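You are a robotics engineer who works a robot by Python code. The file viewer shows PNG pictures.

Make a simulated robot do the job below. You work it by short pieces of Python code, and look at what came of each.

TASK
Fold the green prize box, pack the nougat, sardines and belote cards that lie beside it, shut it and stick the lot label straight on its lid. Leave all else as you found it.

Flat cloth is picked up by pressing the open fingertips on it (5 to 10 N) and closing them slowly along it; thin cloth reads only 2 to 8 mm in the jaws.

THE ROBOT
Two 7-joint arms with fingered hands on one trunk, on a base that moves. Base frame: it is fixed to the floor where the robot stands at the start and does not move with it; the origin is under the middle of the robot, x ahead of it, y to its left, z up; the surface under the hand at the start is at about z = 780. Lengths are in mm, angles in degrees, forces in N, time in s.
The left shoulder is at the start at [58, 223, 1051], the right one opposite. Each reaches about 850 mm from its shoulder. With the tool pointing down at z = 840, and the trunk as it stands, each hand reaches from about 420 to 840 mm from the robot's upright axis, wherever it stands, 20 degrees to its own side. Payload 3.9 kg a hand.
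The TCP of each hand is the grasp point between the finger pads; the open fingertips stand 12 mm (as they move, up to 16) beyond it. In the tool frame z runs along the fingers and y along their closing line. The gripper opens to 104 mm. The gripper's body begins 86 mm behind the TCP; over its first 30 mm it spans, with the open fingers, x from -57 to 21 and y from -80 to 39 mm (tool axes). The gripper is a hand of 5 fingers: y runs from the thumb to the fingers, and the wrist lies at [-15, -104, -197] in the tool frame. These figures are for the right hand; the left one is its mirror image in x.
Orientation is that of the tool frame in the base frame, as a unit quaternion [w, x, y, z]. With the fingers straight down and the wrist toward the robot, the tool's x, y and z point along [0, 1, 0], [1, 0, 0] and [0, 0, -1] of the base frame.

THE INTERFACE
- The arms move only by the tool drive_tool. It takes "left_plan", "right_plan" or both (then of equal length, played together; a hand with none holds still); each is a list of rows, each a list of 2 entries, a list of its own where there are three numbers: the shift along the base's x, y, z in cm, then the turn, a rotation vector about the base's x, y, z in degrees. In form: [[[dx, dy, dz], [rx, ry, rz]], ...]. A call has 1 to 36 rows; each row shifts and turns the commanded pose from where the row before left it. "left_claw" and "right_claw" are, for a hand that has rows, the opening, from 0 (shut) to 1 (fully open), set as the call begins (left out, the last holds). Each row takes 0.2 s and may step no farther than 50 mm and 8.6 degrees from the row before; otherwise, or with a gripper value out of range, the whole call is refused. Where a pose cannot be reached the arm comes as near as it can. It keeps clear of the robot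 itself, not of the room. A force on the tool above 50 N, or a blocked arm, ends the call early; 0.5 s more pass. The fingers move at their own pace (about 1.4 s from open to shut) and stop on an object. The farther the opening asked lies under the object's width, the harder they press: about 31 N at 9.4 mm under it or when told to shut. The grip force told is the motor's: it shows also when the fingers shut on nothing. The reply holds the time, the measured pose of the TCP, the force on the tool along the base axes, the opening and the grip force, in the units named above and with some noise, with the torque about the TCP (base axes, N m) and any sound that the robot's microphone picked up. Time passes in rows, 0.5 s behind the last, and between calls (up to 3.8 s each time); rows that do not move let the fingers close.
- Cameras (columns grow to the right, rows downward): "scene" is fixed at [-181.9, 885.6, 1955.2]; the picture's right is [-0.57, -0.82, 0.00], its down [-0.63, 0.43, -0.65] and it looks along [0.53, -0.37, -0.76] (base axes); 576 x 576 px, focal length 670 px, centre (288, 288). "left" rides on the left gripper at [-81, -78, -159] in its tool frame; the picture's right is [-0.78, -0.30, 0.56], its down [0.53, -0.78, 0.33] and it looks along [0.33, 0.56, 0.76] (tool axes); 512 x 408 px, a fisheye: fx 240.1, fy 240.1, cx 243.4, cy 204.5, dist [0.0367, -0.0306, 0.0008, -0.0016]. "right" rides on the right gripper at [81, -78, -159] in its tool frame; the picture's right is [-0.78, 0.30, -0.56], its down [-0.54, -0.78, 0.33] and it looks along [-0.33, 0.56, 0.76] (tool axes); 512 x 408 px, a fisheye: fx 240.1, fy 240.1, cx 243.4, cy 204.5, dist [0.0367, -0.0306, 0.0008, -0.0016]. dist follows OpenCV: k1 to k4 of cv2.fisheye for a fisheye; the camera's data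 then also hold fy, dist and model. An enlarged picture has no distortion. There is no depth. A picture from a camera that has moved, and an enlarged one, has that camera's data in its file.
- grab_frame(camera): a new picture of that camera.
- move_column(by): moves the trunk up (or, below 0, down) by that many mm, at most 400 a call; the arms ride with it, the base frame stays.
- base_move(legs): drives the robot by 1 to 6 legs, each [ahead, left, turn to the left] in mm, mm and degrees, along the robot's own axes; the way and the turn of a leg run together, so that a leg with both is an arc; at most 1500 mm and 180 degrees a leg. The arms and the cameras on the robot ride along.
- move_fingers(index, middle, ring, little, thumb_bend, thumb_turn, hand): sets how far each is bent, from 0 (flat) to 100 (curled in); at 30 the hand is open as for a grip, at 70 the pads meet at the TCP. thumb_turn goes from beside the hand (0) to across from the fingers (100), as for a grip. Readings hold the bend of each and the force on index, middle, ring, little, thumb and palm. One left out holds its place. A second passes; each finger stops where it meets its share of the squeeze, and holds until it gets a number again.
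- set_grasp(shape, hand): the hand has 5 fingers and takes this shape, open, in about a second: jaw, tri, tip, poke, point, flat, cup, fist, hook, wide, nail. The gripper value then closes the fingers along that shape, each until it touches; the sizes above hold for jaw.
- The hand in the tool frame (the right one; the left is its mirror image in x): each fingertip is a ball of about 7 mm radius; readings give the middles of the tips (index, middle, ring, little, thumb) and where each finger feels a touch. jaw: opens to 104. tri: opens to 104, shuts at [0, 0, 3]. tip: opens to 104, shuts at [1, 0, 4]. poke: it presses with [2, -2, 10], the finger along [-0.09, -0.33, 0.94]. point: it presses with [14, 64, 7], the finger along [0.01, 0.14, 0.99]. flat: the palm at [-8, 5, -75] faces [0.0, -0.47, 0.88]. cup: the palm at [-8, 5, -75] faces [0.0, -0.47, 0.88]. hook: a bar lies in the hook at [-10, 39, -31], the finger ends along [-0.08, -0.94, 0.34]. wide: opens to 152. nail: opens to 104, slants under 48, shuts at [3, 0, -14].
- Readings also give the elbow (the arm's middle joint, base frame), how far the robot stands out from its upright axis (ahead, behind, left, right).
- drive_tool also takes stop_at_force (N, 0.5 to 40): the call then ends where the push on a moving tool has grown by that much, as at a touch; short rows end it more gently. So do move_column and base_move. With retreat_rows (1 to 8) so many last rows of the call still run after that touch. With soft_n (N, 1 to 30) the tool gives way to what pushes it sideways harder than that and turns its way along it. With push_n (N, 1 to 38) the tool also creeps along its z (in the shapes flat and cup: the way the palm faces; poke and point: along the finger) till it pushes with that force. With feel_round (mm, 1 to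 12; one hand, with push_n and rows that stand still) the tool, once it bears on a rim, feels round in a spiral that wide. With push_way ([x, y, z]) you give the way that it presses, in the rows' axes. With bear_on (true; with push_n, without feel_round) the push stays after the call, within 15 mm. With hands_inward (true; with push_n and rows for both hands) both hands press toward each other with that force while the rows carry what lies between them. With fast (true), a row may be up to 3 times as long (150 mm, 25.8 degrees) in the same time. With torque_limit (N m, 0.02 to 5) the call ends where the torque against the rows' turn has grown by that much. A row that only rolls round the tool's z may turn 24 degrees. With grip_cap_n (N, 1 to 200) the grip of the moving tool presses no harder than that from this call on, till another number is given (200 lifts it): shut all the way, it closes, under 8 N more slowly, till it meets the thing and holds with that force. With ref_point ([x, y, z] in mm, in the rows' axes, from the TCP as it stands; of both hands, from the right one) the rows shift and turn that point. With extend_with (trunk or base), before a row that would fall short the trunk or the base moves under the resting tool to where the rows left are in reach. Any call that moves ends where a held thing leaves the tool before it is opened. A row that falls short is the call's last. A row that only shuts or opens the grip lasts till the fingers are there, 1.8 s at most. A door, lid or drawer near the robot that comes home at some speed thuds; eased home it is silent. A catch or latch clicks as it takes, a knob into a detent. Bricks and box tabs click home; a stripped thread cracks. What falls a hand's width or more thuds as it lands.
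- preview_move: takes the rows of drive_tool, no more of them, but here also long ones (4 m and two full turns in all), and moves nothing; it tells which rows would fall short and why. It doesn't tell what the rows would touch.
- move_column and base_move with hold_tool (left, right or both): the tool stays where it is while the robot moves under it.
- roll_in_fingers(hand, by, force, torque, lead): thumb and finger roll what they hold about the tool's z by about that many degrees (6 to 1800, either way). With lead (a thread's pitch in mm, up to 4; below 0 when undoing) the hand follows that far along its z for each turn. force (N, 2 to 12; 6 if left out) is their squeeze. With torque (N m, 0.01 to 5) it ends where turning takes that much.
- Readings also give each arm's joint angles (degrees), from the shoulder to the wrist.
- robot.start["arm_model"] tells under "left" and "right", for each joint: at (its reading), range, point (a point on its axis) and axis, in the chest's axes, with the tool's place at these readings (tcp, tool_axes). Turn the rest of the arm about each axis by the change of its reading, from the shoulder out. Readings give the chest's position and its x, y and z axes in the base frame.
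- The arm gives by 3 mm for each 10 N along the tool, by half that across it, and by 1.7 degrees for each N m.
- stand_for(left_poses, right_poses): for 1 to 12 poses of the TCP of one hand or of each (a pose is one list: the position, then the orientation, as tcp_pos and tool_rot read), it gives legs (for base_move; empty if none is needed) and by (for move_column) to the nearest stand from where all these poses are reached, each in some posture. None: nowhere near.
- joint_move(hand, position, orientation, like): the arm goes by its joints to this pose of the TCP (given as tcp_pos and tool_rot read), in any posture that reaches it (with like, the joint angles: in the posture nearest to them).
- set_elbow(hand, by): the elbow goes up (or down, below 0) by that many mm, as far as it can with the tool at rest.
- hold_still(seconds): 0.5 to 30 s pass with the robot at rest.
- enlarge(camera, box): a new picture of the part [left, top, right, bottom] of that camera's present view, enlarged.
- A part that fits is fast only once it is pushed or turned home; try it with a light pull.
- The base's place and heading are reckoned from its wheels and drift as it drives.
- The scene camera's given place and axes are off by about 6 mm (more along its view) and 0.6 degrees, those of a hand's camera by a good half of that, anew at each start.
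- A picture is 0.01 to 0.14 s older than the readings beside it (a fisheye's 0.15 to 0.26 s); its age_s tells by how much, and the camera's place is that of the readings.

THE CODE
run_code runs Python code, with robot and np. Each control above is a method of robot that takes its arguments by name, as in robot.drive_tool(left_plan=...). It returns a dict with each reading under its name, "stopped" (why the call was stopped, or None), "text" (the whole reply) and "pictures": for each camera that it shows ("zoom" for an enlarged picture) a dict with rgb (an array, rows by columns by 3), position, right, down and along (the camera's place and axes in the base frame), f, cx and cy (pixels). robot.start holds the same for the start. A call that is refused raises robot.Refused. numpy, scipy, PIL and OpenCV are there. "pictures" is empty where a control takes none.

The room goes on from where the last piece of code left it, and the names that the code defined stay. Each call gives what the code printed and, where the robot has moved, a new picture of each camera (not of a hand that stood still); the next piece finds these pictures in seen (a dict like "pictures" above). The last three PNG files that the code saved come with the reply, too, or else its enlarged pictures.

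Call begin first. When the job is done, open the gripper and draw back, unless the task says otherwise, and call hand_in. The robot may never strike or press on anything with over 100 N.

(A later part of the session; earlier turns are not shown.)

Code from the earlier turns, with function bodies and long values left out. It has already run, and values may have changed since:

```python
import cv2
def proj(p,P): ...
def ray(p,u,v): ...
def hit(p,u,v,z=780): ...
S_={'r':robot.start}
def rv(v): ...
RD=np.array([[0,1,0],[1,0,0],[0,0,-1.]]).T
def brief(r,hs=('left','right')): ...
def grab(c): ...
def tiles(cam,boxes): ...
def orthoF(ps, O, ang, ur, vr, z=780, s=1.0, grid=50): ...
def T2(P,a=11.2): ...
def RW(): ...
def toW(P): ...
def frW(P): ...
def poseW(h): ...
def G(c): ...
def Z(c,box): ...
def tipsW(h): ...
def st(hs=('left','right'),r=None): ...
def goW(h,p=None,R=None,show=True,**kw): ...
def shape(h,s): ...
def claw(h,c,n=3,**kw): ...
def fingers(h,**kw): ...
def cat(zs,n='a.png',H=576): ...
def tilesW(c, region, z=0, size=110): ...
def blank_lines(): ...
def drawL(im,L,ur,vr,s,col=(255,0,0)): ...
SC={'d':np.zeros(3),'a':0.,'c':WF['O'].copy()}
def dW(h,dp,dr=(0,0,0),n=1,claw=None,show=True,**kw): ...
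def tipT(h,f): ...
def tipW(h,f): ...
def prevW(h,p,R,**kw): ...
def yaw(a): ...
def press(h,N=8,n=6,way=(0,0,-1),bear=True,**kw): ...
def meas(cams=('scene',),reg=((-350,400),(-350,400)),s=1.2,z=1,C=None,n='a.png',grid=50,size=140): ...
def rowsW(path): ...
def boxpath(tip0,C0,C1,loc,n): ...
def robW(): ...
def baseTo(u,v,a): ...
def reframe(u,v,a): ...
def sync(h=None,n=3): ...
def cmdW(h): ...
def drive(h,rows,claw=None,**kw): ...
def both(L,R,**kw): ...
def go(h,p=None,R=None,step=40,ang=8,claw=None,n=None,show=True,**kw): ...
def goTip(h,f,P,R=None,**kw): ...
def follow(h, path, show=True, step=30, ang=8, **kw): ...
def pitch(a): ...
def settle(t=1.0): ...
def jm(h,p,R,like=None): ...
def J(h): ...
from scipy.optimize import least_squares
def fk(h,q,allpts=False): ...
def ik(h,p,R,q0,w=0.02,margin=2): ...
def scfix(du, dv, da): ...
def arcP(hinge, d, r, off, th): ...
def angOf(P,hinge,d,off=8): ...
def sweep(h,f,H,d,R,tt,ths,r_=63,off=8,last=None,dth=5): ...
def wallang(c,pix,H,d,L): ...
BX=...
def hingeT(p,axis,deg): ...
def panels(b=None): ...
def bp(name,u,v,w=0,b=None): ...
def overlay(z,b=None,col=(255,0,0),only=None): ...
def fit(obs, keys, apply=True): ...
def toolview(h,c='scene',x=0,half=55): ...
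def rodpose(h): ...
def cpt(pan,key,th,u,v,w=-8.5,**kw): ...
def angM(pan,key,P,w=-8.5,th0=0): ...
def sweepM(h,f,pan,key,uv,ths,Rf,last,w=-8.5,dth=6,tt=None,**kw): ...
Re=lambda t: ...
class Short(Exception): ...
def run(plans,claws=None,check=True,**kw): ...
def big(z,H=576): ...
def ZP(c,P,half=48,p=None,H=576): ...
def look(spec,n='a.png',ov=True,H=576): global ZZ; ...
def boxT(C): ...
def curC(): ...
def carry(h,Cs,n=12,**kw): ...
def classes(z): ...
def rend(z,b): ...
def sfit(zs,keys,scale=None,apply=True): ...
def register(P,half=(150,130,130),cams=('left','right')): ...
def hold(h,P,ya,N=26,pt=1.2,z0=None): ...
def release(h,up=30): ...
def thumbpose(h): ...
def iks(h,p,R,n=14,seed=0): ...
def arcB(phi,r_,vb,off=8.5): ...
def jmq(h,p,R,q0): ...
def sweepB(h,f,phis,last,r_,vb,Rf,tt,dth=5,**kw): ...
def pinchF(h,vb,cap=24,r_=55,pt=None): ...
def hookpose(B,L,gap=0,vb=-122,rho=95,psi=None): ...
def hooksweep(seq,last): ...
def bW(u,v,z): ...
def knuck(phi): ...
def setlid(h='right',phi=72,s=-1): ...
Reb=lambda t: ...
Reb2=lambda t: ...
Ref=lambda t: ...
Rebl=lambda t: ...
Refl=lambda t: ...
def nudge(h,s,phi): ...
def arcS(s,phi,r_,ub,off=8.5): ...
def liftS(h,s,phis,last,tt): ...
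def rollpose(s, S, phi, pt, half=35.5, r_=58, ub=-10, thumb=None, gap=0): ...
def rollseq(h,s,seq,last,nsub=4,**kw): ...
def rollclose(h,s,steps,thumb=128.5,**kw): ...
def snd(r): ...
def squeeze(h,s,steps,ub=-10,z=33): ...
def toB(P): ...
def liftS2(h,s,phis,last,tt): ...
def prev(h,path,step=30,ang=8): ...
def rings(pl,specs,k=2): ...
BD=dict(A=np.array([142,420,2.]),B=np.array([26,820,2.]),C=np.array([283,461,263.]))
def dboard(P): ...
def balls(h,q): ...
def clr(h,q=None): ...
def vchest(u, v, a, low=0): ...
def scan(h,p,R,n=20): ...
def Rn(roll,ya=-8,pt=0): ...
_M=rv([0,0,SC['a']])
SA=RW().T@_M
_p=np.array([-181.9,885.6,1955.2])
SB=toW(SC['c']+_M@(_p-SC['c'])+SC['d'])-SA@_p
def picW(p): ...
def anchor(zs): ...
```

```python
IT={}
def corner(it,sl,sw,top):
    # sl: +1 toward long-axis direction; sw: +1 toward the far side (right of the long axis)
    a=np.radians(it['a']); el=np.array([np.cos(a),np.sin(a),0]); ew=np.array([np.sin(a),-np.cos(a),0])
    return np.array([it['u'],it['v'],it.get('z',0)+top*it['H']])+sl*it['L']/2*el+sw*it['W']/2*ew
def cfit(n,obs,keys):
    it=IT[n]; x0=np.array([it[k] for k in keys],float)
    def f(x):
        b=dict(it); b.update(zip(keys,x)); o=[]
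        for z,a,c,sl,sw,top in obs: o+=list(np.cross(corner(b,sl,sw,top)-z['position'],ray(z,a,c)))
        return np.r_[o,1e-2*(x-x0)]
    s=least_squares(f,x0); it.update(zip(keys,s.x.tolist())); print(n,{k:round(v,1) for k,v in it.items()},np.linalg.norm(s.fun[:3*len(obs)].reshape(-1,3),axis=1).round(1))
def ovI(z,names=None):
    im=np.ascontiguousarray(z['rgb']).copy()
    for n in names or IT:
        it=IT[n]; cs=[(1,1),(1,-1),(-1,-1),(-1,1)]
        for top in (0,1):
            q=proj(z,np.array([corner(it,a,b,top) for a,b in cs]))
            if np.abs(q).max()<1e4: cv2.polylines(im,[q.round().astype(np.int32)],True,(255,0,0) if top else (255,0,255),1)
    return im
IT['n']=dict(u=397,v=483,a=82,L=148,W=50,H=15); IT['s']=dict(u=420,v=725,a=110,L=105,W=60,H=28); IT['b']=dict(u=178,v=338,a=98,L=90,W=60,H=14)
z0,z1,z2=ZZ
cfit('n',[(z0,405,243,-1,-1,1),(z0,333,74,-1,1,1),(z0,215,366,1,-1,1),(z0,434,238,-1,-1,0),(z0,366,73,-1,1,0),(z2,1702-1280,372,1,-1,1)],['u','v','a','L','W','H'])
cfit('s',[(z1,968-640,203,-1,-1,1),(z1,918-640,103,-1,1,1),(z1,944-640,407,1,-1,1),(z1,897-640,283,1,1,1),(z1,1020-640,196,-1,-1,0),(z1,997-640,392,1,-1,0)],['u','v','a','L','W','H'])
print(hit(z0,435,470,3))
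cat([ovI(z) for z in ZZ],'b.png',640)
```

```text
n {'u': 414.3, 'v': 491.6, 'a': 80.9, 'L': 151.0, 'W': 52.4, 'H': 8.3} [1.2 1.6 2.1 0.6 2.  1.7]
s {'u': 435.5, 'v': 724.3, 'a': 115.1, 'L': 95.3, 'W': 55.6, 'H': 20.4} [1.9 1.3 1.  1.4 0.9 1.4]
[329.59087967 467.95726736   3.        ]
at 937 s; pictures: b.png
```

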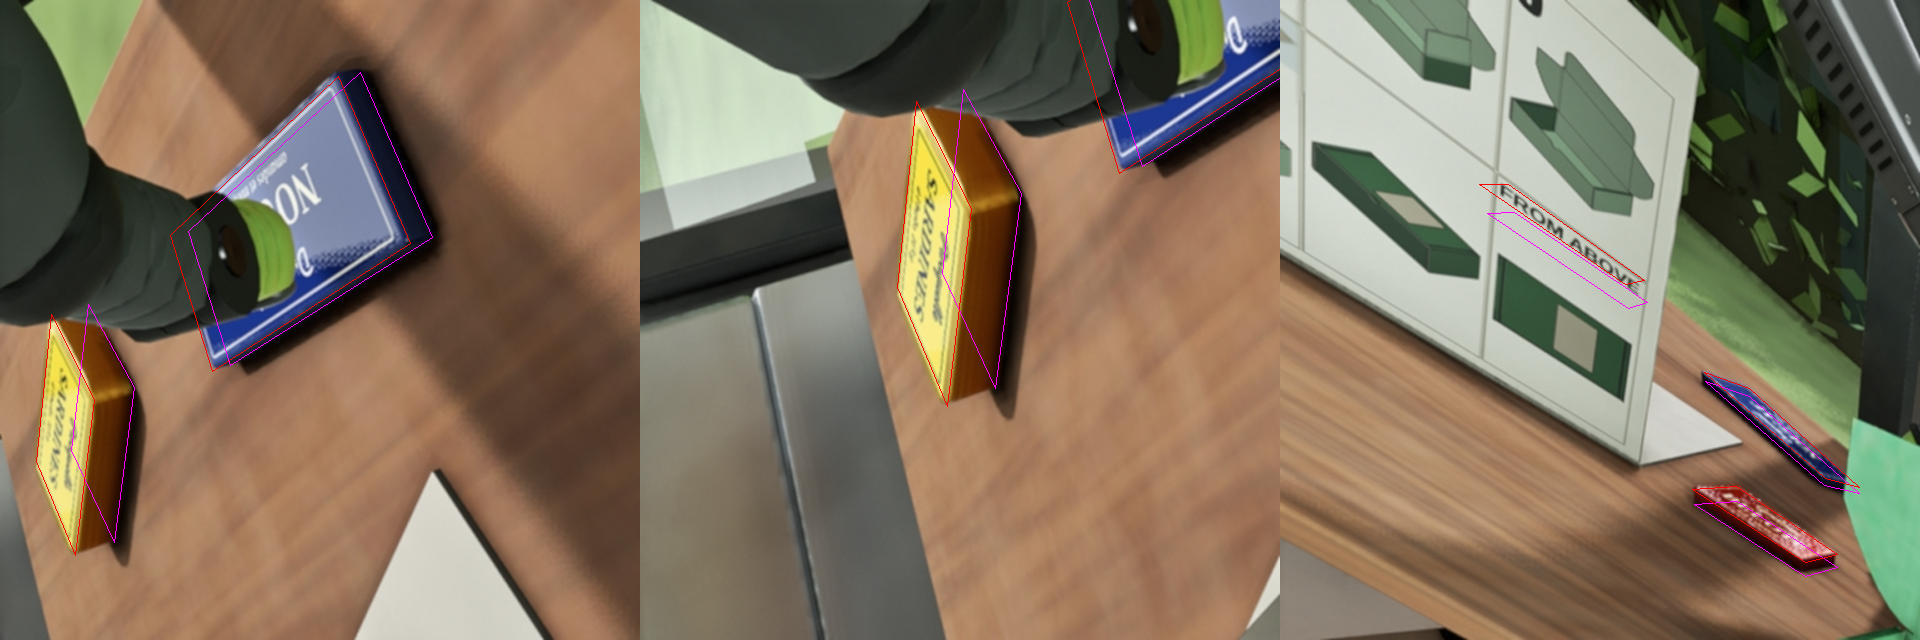

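```python
for k in BD: BD[k]=BD[k]+[5,-2,0]
IT['n']['H']=11
it=IT['n']; el=np.array([np.cos(np.radians(it['a'])),np.sin(np.radians(it['a'])),0])
Pg=np.array([it['u']-2,it['v'],0])-47*el; Rg=Rn(38,it['a']-90)
goW('left',Pg+[0,-60,70],Rg,claw=0.78,show=False); print(clr('left'))
goW('left',Pg+[0,-10,40],Rg,step=15,stop_at_force=4); print(clr('left')); J('left')
print(tipsW('left').round(1))
look([('left',Pg,70),('scene',[280,420,200],90),('right',[300,420,130],45)],n='b.png',ov=False,H=640)
cat([ovI(ZZ[0],['n']),ZZ[1],ZZ[2]],'b.png',640)
```

```text
(92.9, 'fore')
t=941.1 stop=None
  l p=[404.8, 436.8, 39.9] rot=[37.7, -2.8, -8.7] F=[-0.8, 0.4, 0.0] op=84.6 ff=[0.0, 0.0, 0.0, 0.1, 0.0, 0.0]
(47.0, 'wrist')
  j left [23.9, 86.1, -78.7, 70.9, 28.6, -44.2, 76.4] elbow [114. 431. 442.]
[[452.5 431.9  36.4]
 [397.4 416.1  83.3]
 [395.3 424.6  98.6]
 [395.5 429.4 112. ]
 [356.6 446.4  37.8]]
at 941 s; pictures: scene, left, b.png
```

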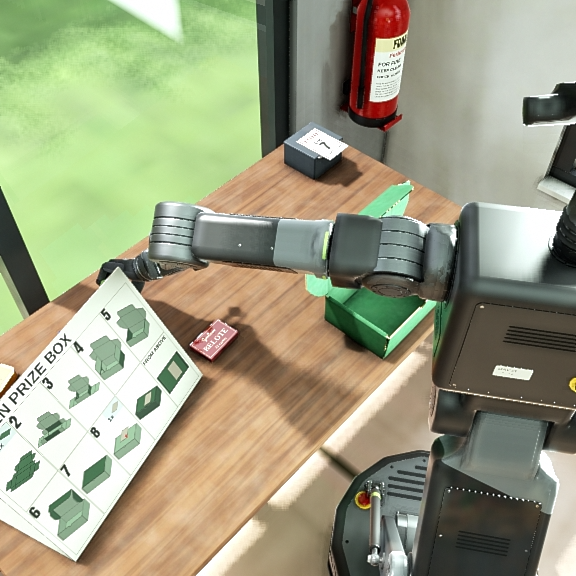

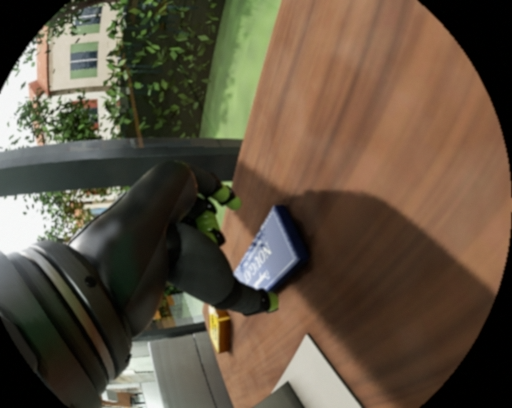

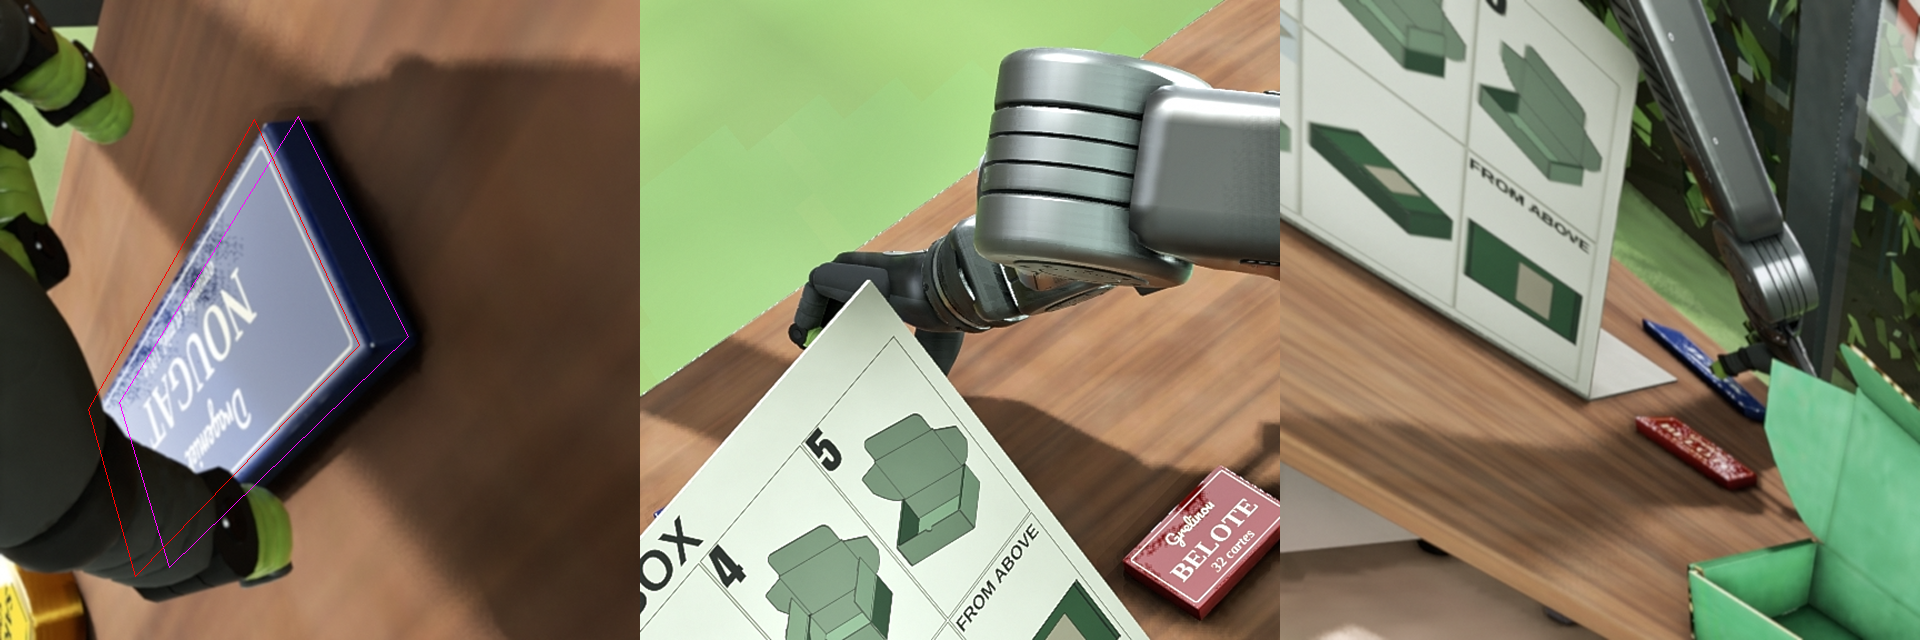

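```python
goW('left',Pg+[0,0,20],Rg,step=10,claw=0.68,show=False)
r=dW('left',[0,0,-14],n=7,stop_at_force=2.5); print(tipsW('left')[[0,4]].round(1),clr('left'))
dW('left',[0,0,1.0],n=1,show=False)
claw('left',0.3,8,grip_cap_n=12); st('left'); print(tipsW('left')[[0,4]].round(1))
look([('left',Pg,70)],n='b.png',ov=False,H=640)
```

```text
t=944.0 stop=stopped in row 7 (left hand): the force on the tool changed by as much as was asked; the commanded pose now lies on the row's line, as far along as the tool got
  l p=[404.0, 447.0, 10.8] rot=[37.7, -2.8, -8.4] F=[-0.3, -0.9, 0.8] op=71.4 ff=[1.0, 0.1, 0.1, 0.0, 0.1, 0.1]
[[446.4 443.5   9.1]
 [361.8 455.4   8.1]] (37.1, 'fore')
t=946.9 stop=None
  l p=[403.9, 444.8, 11.6] rot=[37.8, -2.8, -8.6] F=[-0.2, -0.4, -0.1] op=49.5 ff=[11.3, 0.0, 0.0, 0.1, 11.4, 0.0]
[[436.6 441.9   8. ]
 [371.7 451.2   9.6]]
at 947 s; pictures: scene, left, b.png
```

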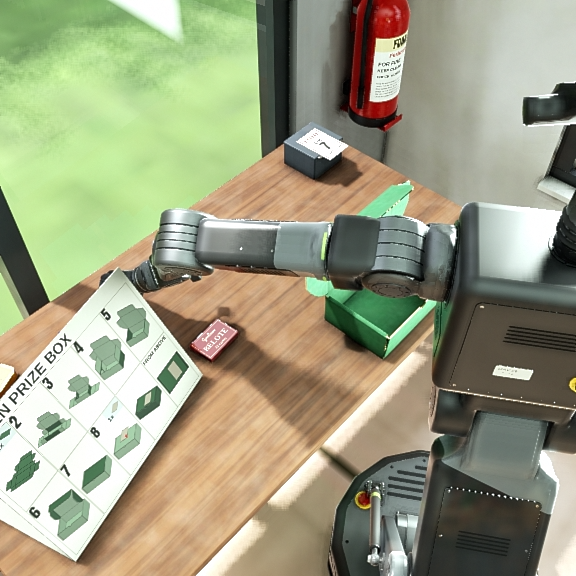

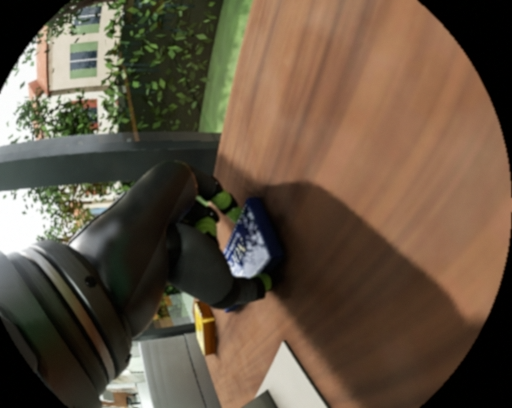

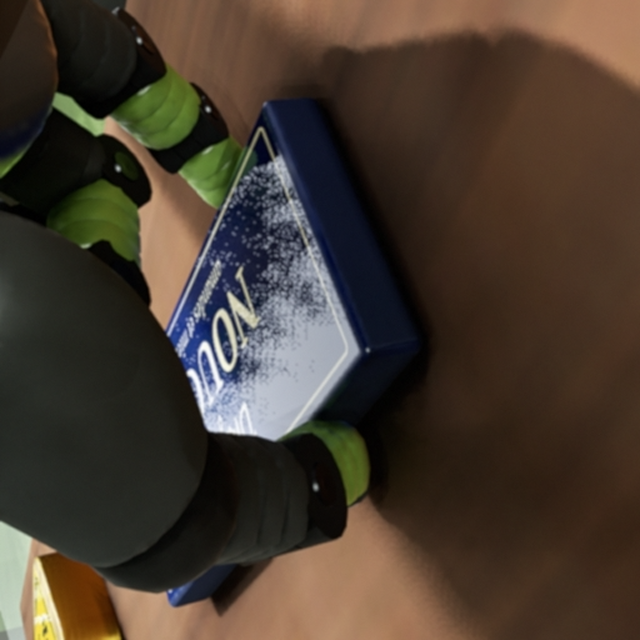

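```python
r=dW('left',-250*el+[0,0,1.5],n=20)
IT['n']['u']+=-250*el[0]-1.5; IT['n']['v']+=-250*el[1]
claw('left',0.75,5); dW('left',[0,-30,70],n=5)
shape('left','jaw'); claw('left',0.78,4,grip_cap_n=200)
it=IT['n']
goW('left',[it['u'],it['v']-10,85],yaw(it['a']-90)@RD); J('left')
look([('left',[it['u'],it['v'],5],80),('scene',[it['u'],it['v'],5],50)],n='b.png',ov=False,H=640)
cat([ovI(z,['n']) for z in ZZ],'b.png',640)
```

```text
t=951.4 stop=None
  l p=[363.9, 198.5, 13.1] rot=[37.8, -2.8, -8.7] F=[0.5, 0.2, -1.1] op=49.5 ff=[11.3, 0.0, 0.0, 0.0, 11.3, 0.1]
t=955.9 stop=None
  l p=[364.0, 167.7, 83.4] rot=[37.8, -2.8, -8.7] F=[-0.6, 0.3, -0.6] op=77.0 ff=[0.0, 0.0, 0.1, 0.0, 0.0, 0.0]
t=959.9 stop=None
  l p=[373.7, 233.9, 85.4] rot=[0.1, -0.3, -9.2] F=[0.2, 0.9, 0.2] op=80.4 ff=[0.1, 0.0, 0.0, 0.1, 0.1, 0.0]
  j left [29.2, 91.3, -68.4, 86.8, 43.1, -32.6, 82.9] elbow [112. 435. 472.]
at 960 s; pictures: scene, left, b.png
```

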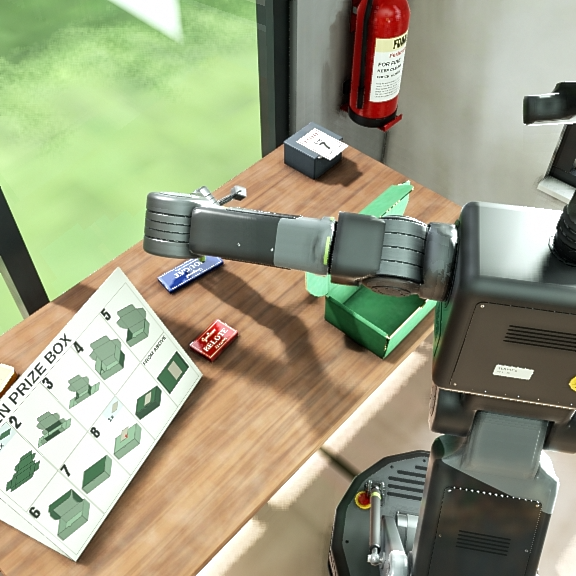

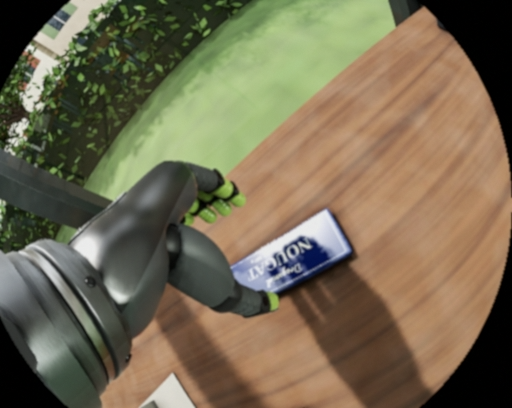

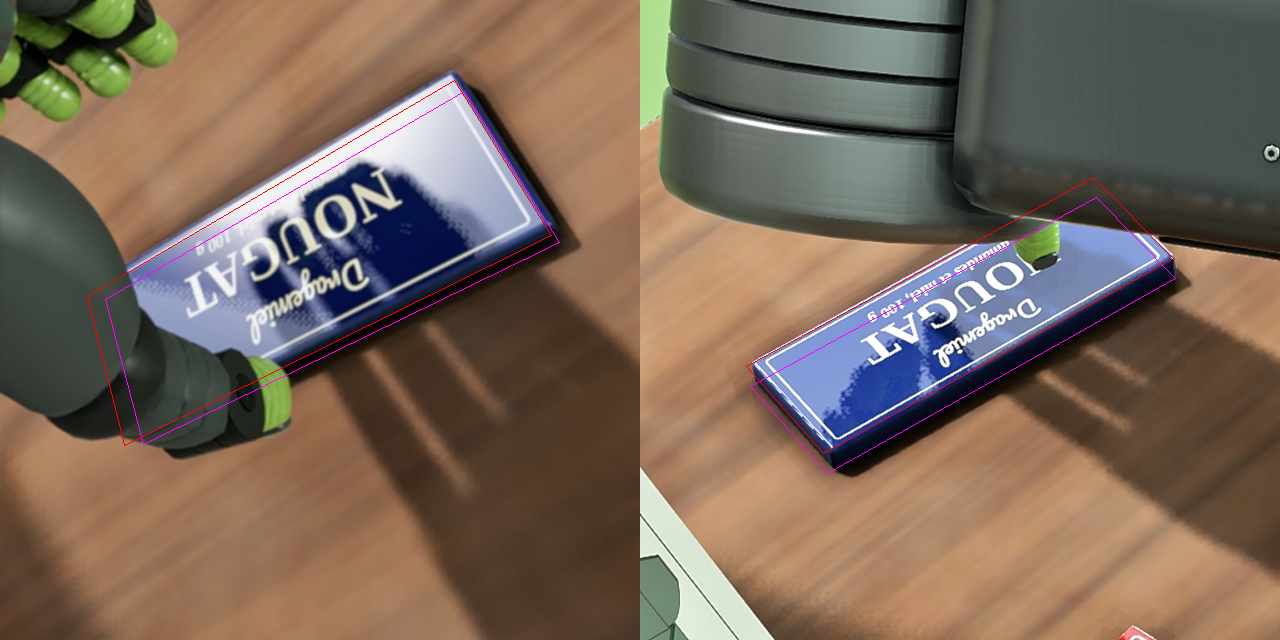

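```python
def pick(h,n,pt=0,gap=22,off=0,cap=14,zh=60,lift=1.0,dyaw=0):
    it=IT[n]; a=np.radians(it['a']); el=np.array([np.cos(a),np.sin(a),0]); P=np.array([it['u'],it['v'],it.get('z',0)])+off*el
    R=yaw(it['a']-90+dyaw)@pitch(pt)@RD
    goW(h,P+[0,0,zh],R,claw=min(1,(it['W']+gap)/104),show=False)
    goW(h,P+[0,0,max(it['H'],12)+14],R,step=15,show=False)
    r=dW(h,[0,0,-max(it['H'],12)-8],n=8,stop_at_force=2.5,show=False); print('touch',bool(r['stopped']),tipsW(h)[[0,1,4]].round(1).tolist())
    dW(h,[0,0,lift],n=1,show=False)
    claw(h,max(0,(it['W']-22)/104),7,grip_cap_n=cap); st(h)
def putdown(h,P,R,n,dz=12,op=16,up=60):
    goW(h,np.array(P,float)+[0,0,dz],R,step=20,show=False)
    r=dW(h,[0,0,-dz-5],n=8,stop_at_force=2.0,show=False); print('touch',bool(r['stopped'])); st(h)
    claw(h,(IT[n]['W']+op)/104,4); dW(h,[0,0,up],n=max(2,int(up/15)),show=False)
IT['n']['u']+=1.5
pick('left','n',off=-3)
dW('left',[0,0,40],n=5)
look([('left',poseW('left')[0],80),('scene',poseW('left')[0],50)],n='b.png',ov=False,H=640)
```

```text
touch True [[416.6, 227.9, 6.8], [419.2, 245.0, 7.7], [329.2, 247.9, 8.3]]
t=966.4 stop=None
  l p=[373.4, 240.9, 11.6] rot=[0.1, -0.3, -9.2] F=[0.6, 0.8, 0.3] op=48.1 ff=[7.8, 3.8, 2.1, 0.0, 13.9, 0.0]
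t=967.9 stop=None
  l p=[374.0, 240.3, 50.2] rot=[0.1, -0.3, -9.2] F=[0.2, 0.9, -0.6] op=48.0 ff=[7.6, 4.1, 2.3, 0.0, 13.9, 0.0]
at 968 s; pictures: scene, left, b.png
```

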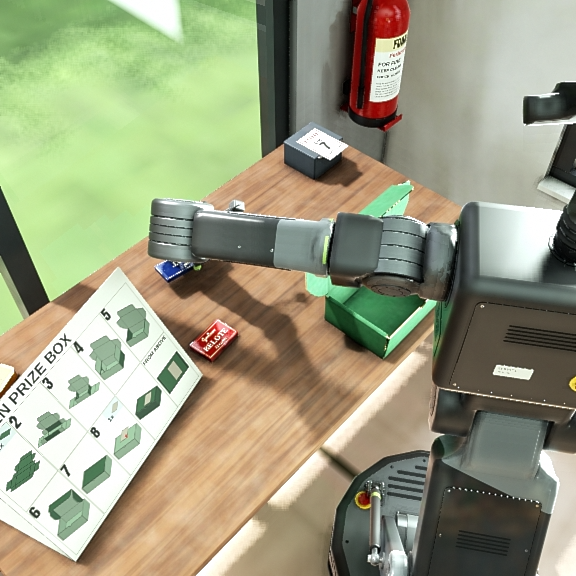

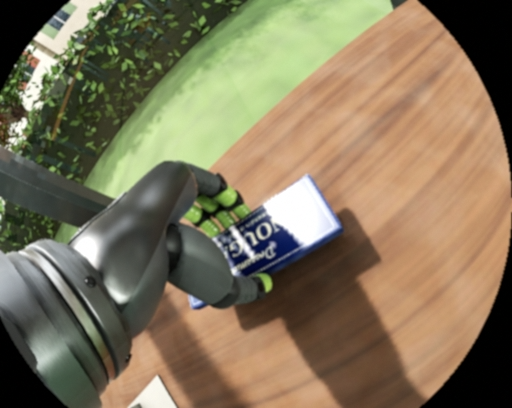

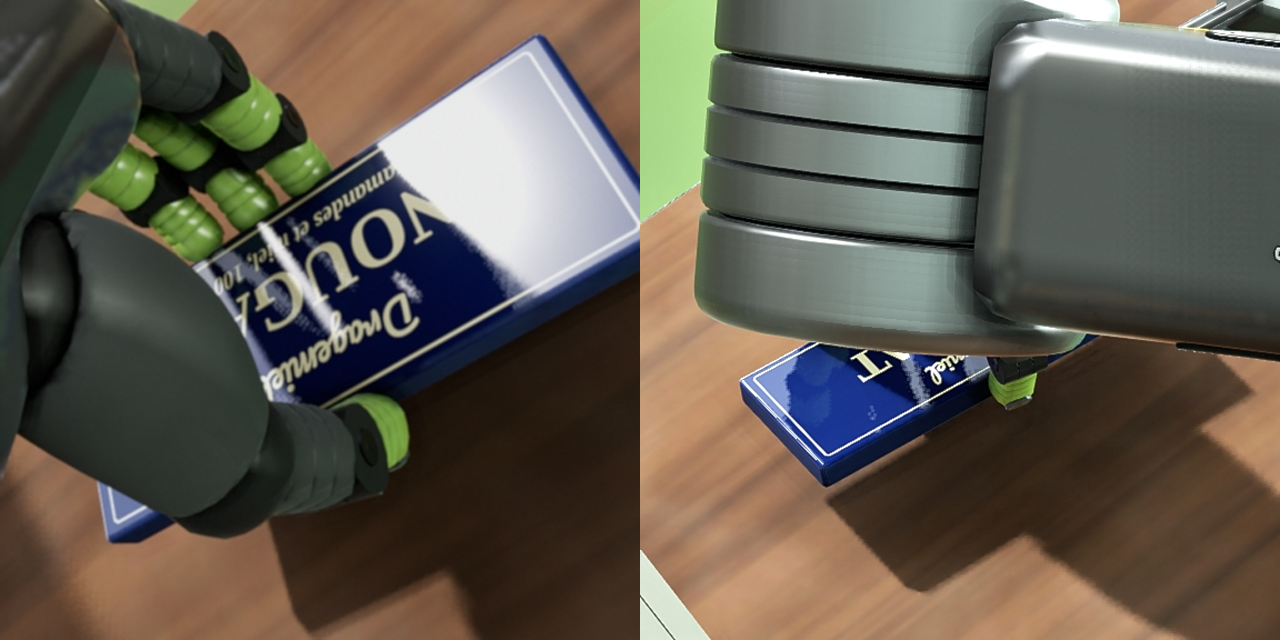

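```python
goW('left',[340,200,250],yaw(-15)@RD,step=25,show=False)
goW('left',[280,130,335],yaw(-30)@RD,step=25,show=False)
goW('left',[170,70,335],yaw(-43)@RD,step=25); J('left')
baseTo(-490,40,-58.3); baseTo(-490,40,-15); sync(n=2); st(); J('left')
look([('left',bW(0,0,100),100),('right',bW(0,0,100),110)],n='b.png',ov=True)
```

```text
t=974.0 stop=None
  l p=[168.6, 70.2, 334.4] rot=[0.4, 0.0, -43.4] F=[-0.9, 0.5, -1.4] op=48.0 ff=[8.1, 3.7, 1.8, 0.1, 13.6, 0.1]
  j left [37.5, 97.3, -29.5, 128.9, 70.2, -69.8, 54.4] elbow [100. 453. 513.]
None [-482.    39.6  -57.9]
None [-490.9   41.9  -13.4]
t=979.8 stop=None
  l p=[-41.5, 351.1, 335.7] rot=[0.3, 0.2, 1.4] F=[0.2, -0.5, -0.3] op=48.0 ff=[7.9, 3.6, 1.9, 0.1, 13.4, 0.0]
  r p=[-211.6, -248.1, 249.9] rot=[5.5, -14.5, 41.0] F=[-0.2, -1.0, 0.4] op=32.1 ff=[0.1, 0.0, 0.0, 0.1, 0.0, 0.0]
  j left [37.5, 97.3, -29.5, 128.8, 70.4, -69.8, 54.2] elbow [-361.  574.  515.]
at 980 s; pictures: scene, right, left, b.png
```

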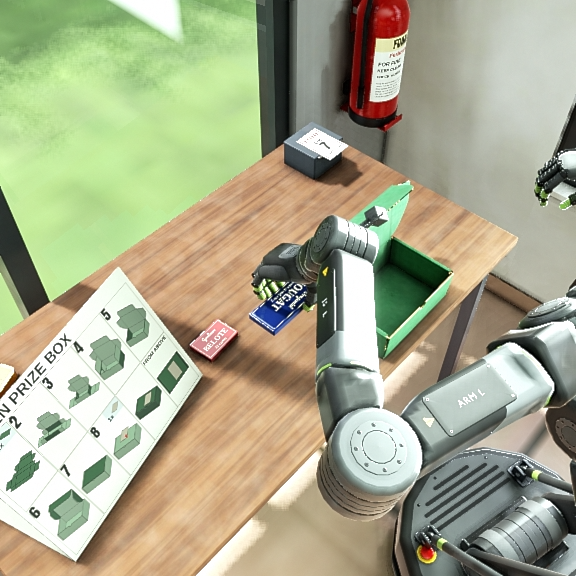

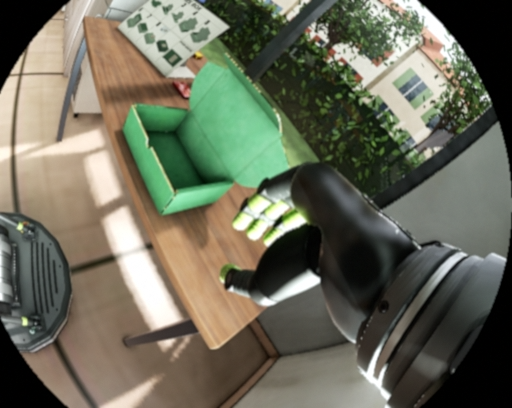

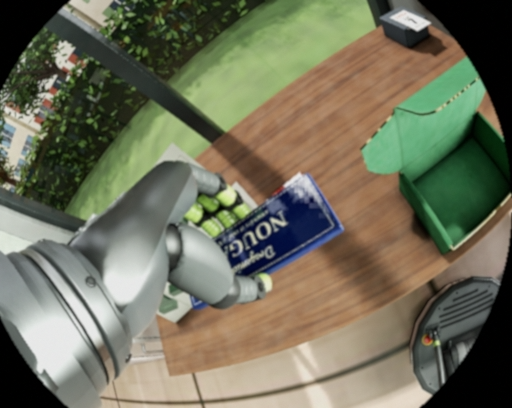

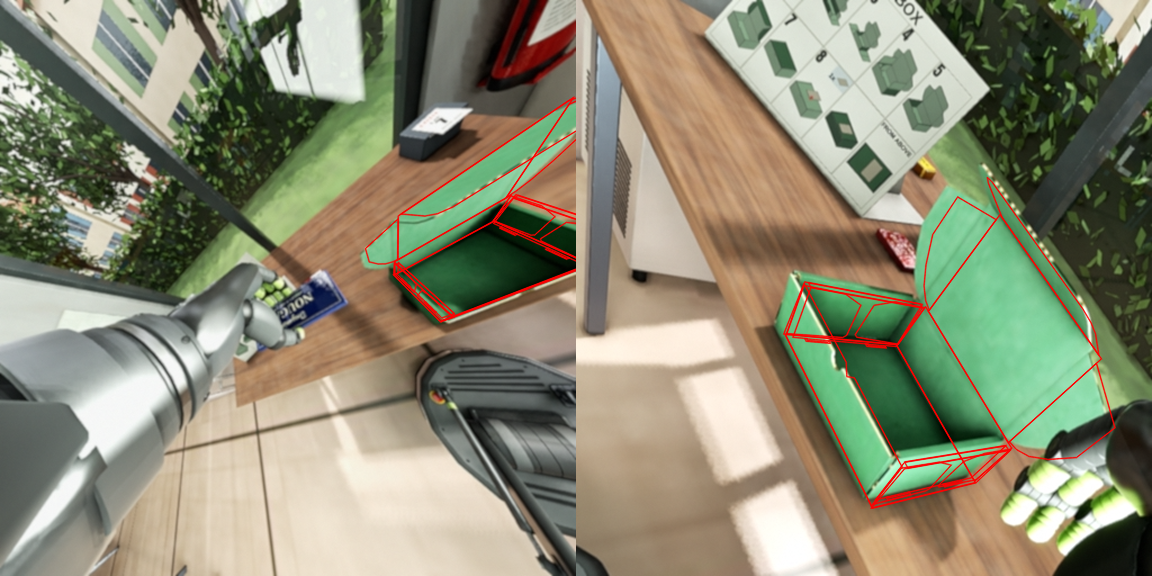

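```python
goW('left',[-70,280,190],yaw(-25)@RD,step=25,show=False); J('left')
goW('right',[-100,-240,150],yaw(65)@pitch(10)@RD,step=25,show=False); J('right')
look([('left',bW(0,0,100),125),('right',bW(0,0,100),125)],n='a.png',ov=True)
anchor(ZZ)
look([('left',bW(0,0,100),125),('right',bW(0,0,100),125)],n='a.png',ov=True)
path=[(bW(-30,130,125),yaw(-15)@RD),(bW(-10,0,112),yaw(BX['a'])@RD),(bW(15,0,90),yaw(BX['a'])@RD),(bW(15,0,11),yaw(BX['a'])@RD)]
print(prev('left',path))
```

```text
j left [25.1, 88.7, -45.0, 131.1, 49.2, -46.6, 45.3] elbow [-333.  570.  466.]
  j right [33.9, 43.0, -33.9, 92.6, 90.1, -71.1, -54.8] elbow [-437. -424.  284.]
{'u': -30.9, 'v': 27.5, 'a': 2.2} miss 3986.0
reframe [-3.7 13.   0. ] 1.24 robot [-486.5   39.5  -14.8]
ok
at 983 s; pictures: scene, right, left, a.png
```

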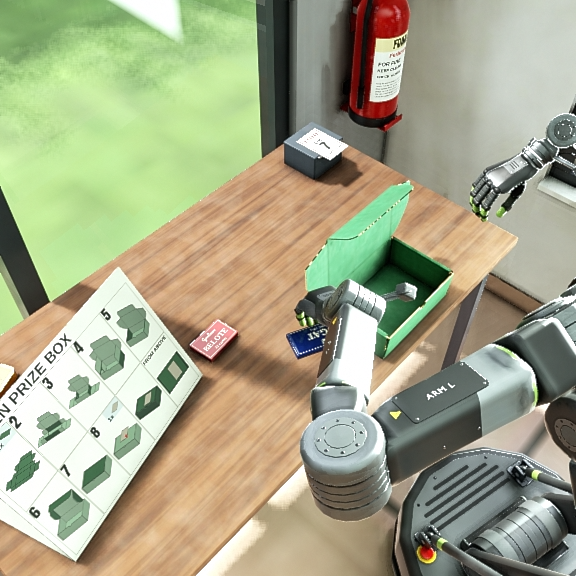

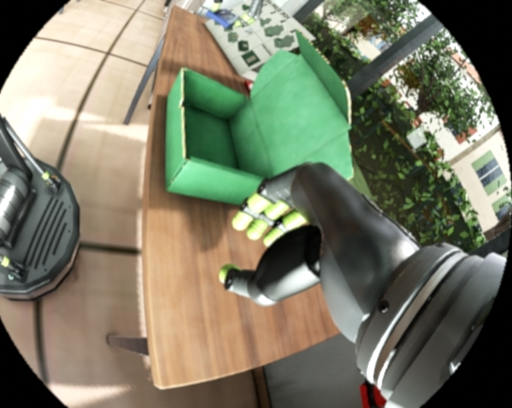

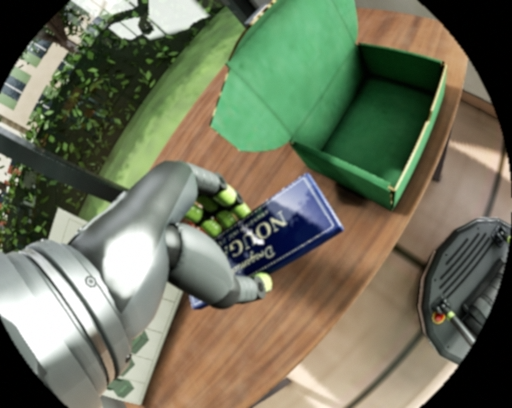

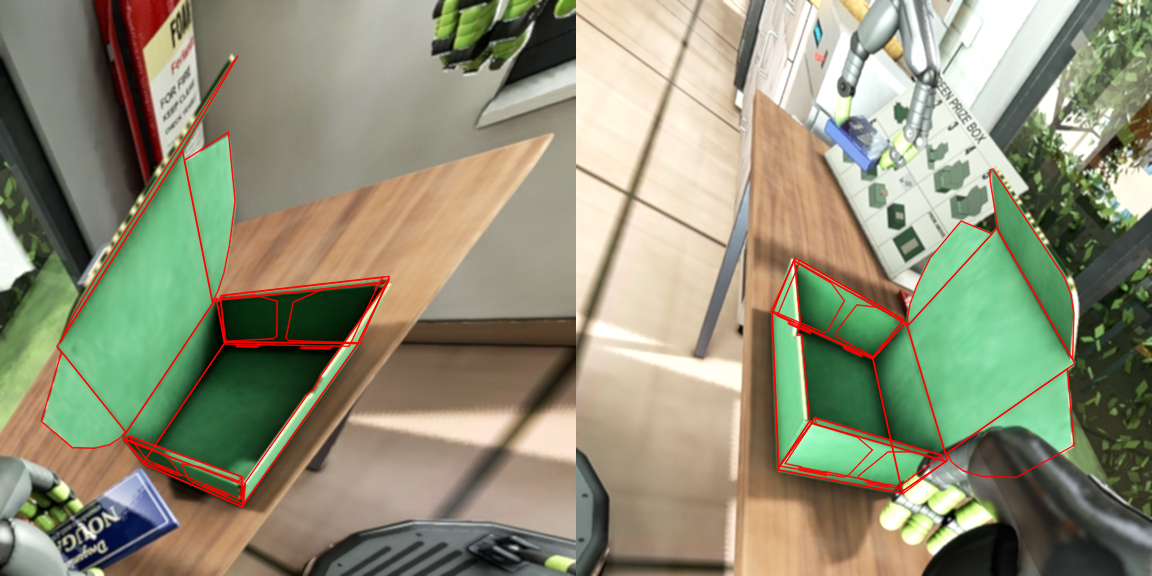

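```python
follow('left',path[:3],step=20); J('left')
goW('left',bW(15,0,28),yaw(BX['a'])@RD,step=10,stop_at_force=2.5)
look([('right',bW(0,0,70),70),('left',bW(15,0,20),130),('scene',bW(0,0,50),80)],n='b.png',ov=False,H=640)
```

```text
t=987.8 stop=None
  l p=[-13.4, 17.1, 91.1] rot=[0.1, 0.1, 0.9] F=[-0.1, 0.0, -1.4] op=47.9 ff=[8.4, 3.2, 1.8, 0.0, 13.2, 0.1]
  j left [36.7, 23.7, -58.3, 103.6, 8.1, -91.6, 71.7] elbow [-206.  316.  239.]
t=990.9 stop=None
  l p=[-11.9, 14.0, 29.0] rot=[0.1, 0.1, 0.9] F=[0.8, -0.7, -0.3] op=48.2 ff=[8.1, 3.8, 2.1, 0.0, 13.9, 0.0]
at 991 s; pictures: scene, left, b.png
```

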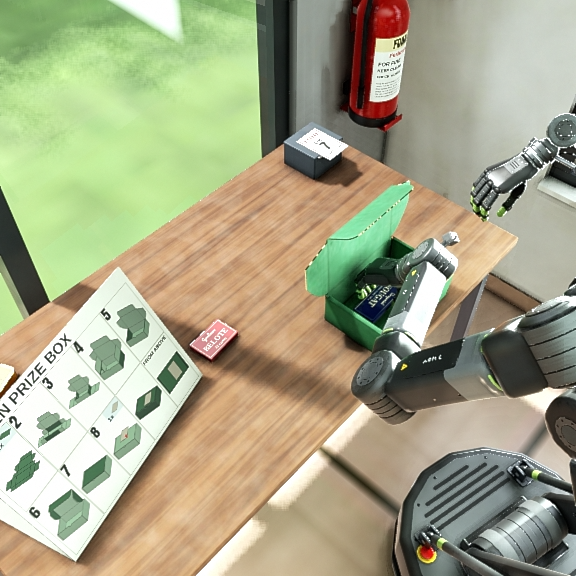

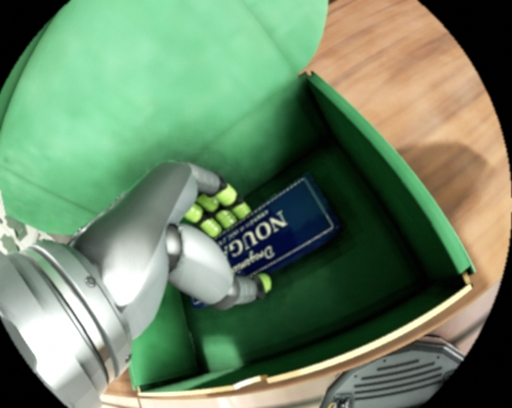

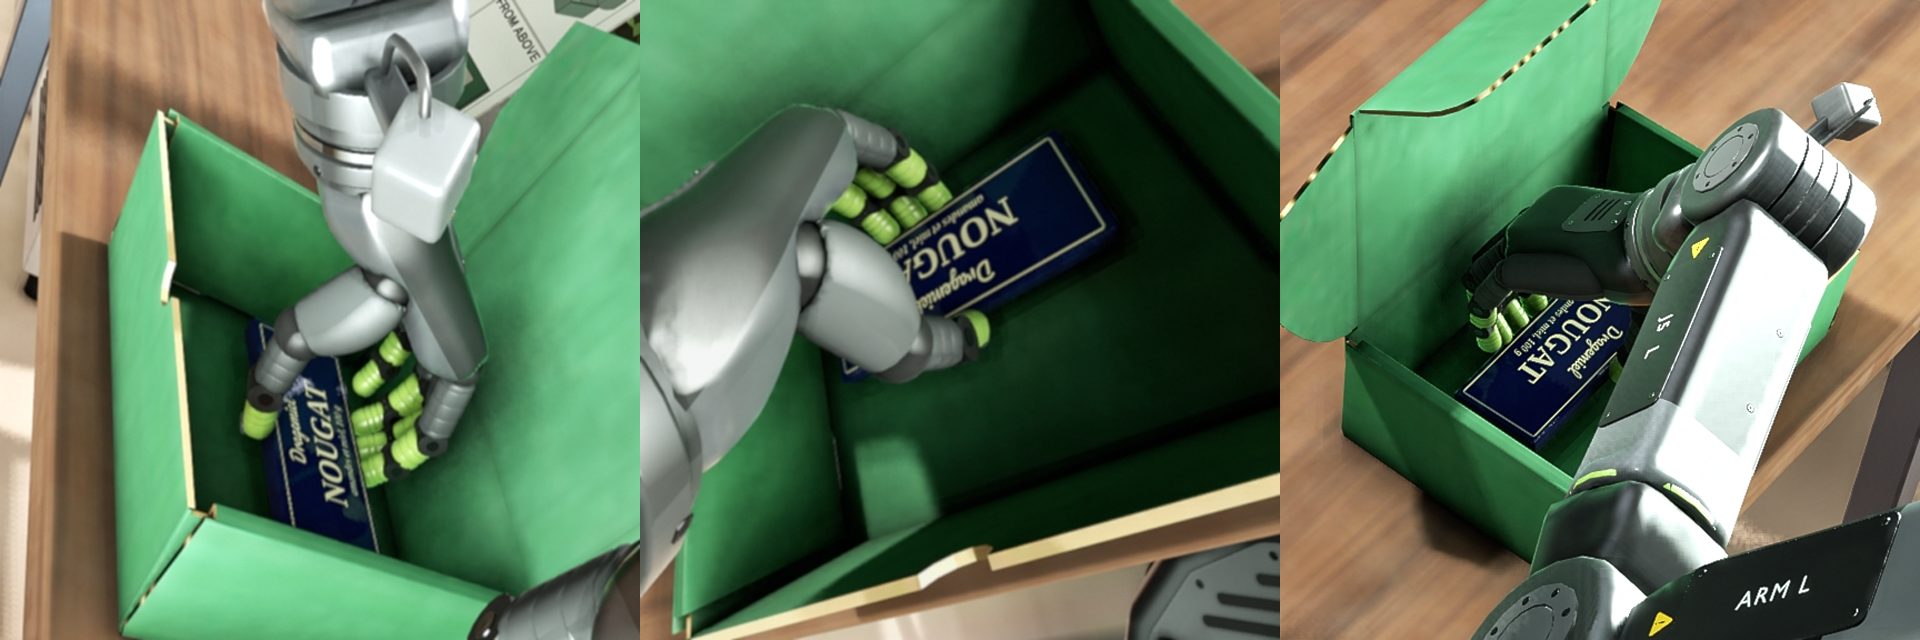

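```python
z=ZZ[0]; p,R=poseW('left')
def toolpt(z,a,b,x=0,h='left'):
    p,R=poseW(h); d=R.T@ray(z,a,b); o=R.T@(z['position']-p); return (o+d*(x-o[0])/d[0])[1:].round().tolist()
print('thumb',[toolpt(z,a,b,0) for a,b in [(242,425),(248,380),(272,330),(300,300),(345,270)]],[toolpt(z,a,b,15) for a,b in [(322,225),(318,180),(295,130)]])
print('back',[toolpt(z,a,b,-6) for a,b in [(415,465),(447,440),(475,385),(487,340),(470,290)]])
putdown('left',bW(15,0,13),yaw(BX['a'])@RD,'n',dz=6,op=10,up=25)
look([('right',bW(0,0,70),70),('left',bW(15,0,20),130),('scene',bW(0,0,50),80)],n='b.png',ov=False,H=640)
```

```text
thumb [[-39.0, 7.0], [-50.0, -19.0], [-53.0, -48.0], [-51.0, -66.0], [-42.0, -88.0]] [[-53.0, -92.0], [-65.0, -107.0], [-82.0, -118.0]]
back [[50.0, -14.0], [54.0, -36.0], [43.0, -71.0], [30.0, -93.0], [6.0, -109.0]]
touch True
t=993.2 stop=stopped in row 6 (left hand): the force on the tool changed by as much as was asked; the commanded pose now lies on the row's line, as far along as the tool got
  l p=[-11.2, 13.0, 14.7] rot=[0.1, 0.1, 0.9] F=[-0.0, -0.6, 1.4] op=48.1 ff=[8.1, 3.6, 1.5, 0.1, 13.5, 0.1]
at 996 s; pictures: scene, left, b.png
```

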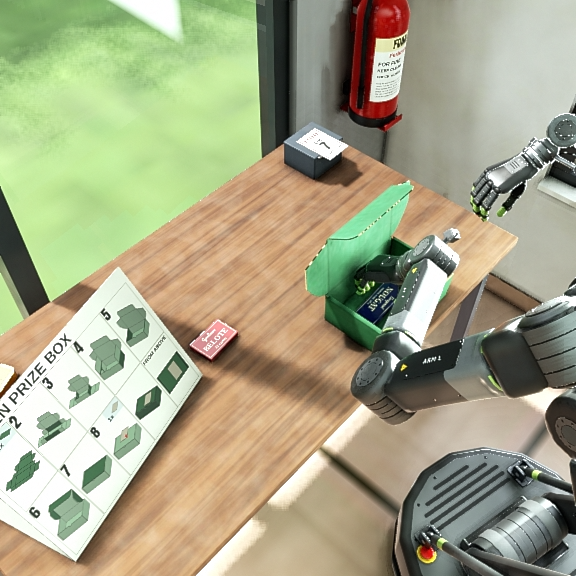

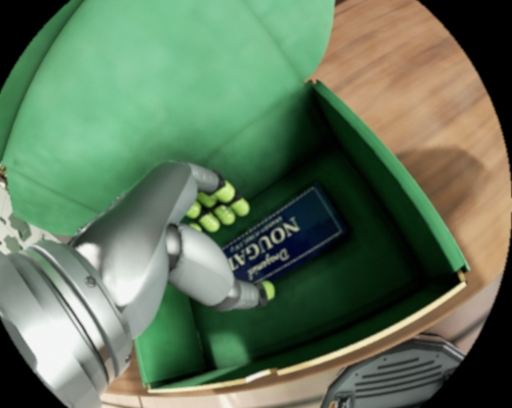

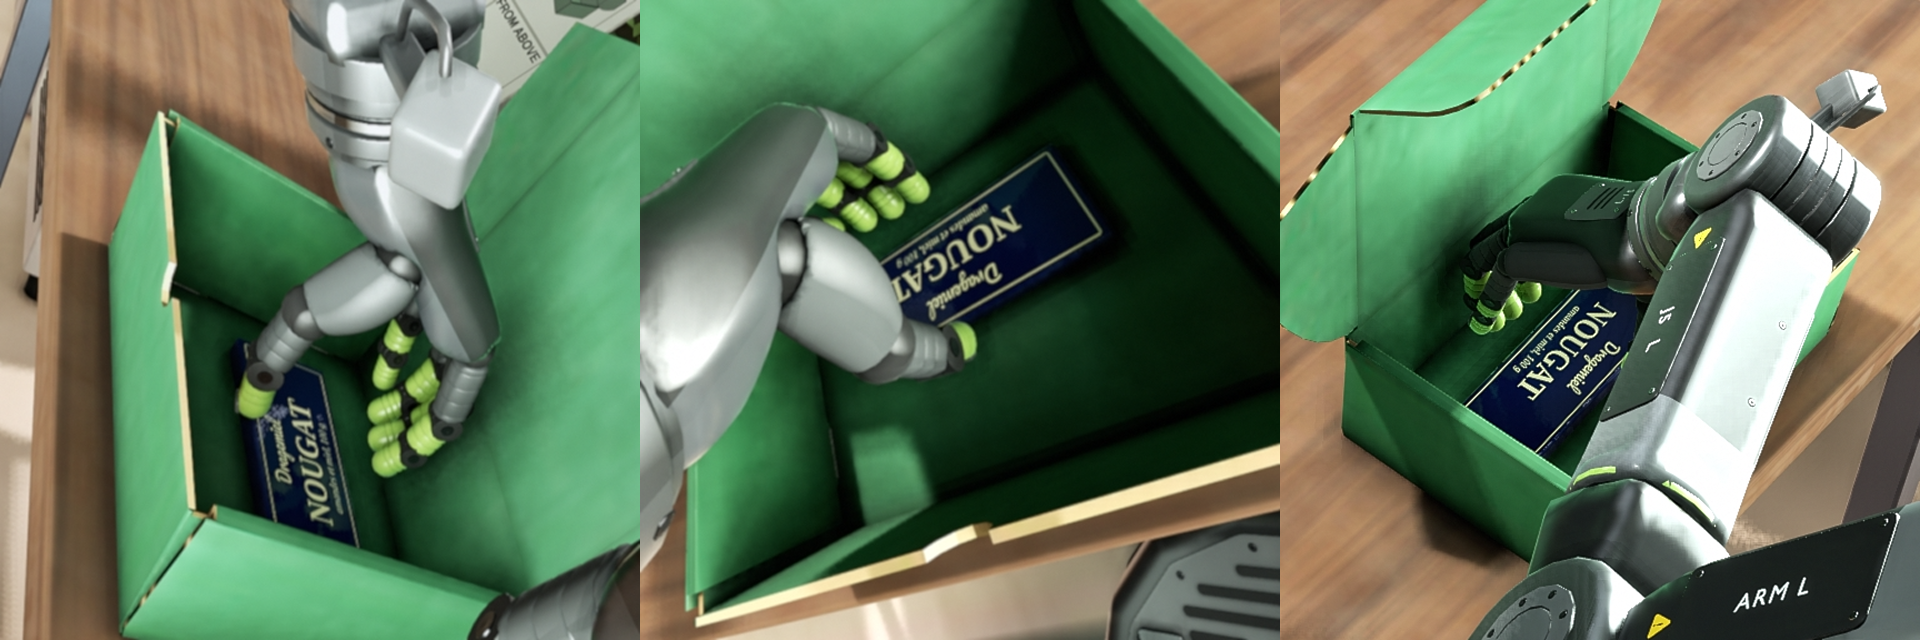

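```python
R=yaw(BX['a'])@RD
claw('left',0.03,5,grip_cap_n=200)
goW('left',bW(-34,-6,38),R,step=15,show=False)
r=dW('left',[0,0,-27],n=9,stop_at_force=2.5); dW('left',[0,0,1.5],show=False)
z0=poseW('left')[0][2]
goW('left',bW(-8,-6,z0-1),R,step=6)
look([('left',bW(25,0,10),120),('scene',bW(0,0,50),80)],n='b.png',ov=False,H=640)
IT['n'].update(u=bW(34,0,0)[0],v=bW(34,0,0)[1],a=91,z=3,W=50)
cat([ovI(dict(z,rgb=overlay(z)),['n']) for z in ZZ],'b.png',640)
```

```text
t=1003.4 stop=stopped in row 9 (left hand): the force on the tool changed by as much as was asked; the commanded pose now lies on the row's line, as far along as the tool got
  l p=[-63.7, 11.0, 17.2] rot=[0.1, 0.1, 0.9] F=[-0.5, 0.1, 1.1] op=1.6 ff=[0.0, 0.6, 0.0, 0.1, 0.1, 0.0]
t=1005.4 stop=None
  l p=[-32.7, 10.2, 19.7] rot=[-0.3, -0.2, 1.4] F=[-1.7, -0.2, 0.9] op=1.7 ff=[0.1, 1.0, 0.0, 0.0, 0.1, 0.0]
at 1005 s; pictures: scene, left, b.png
```

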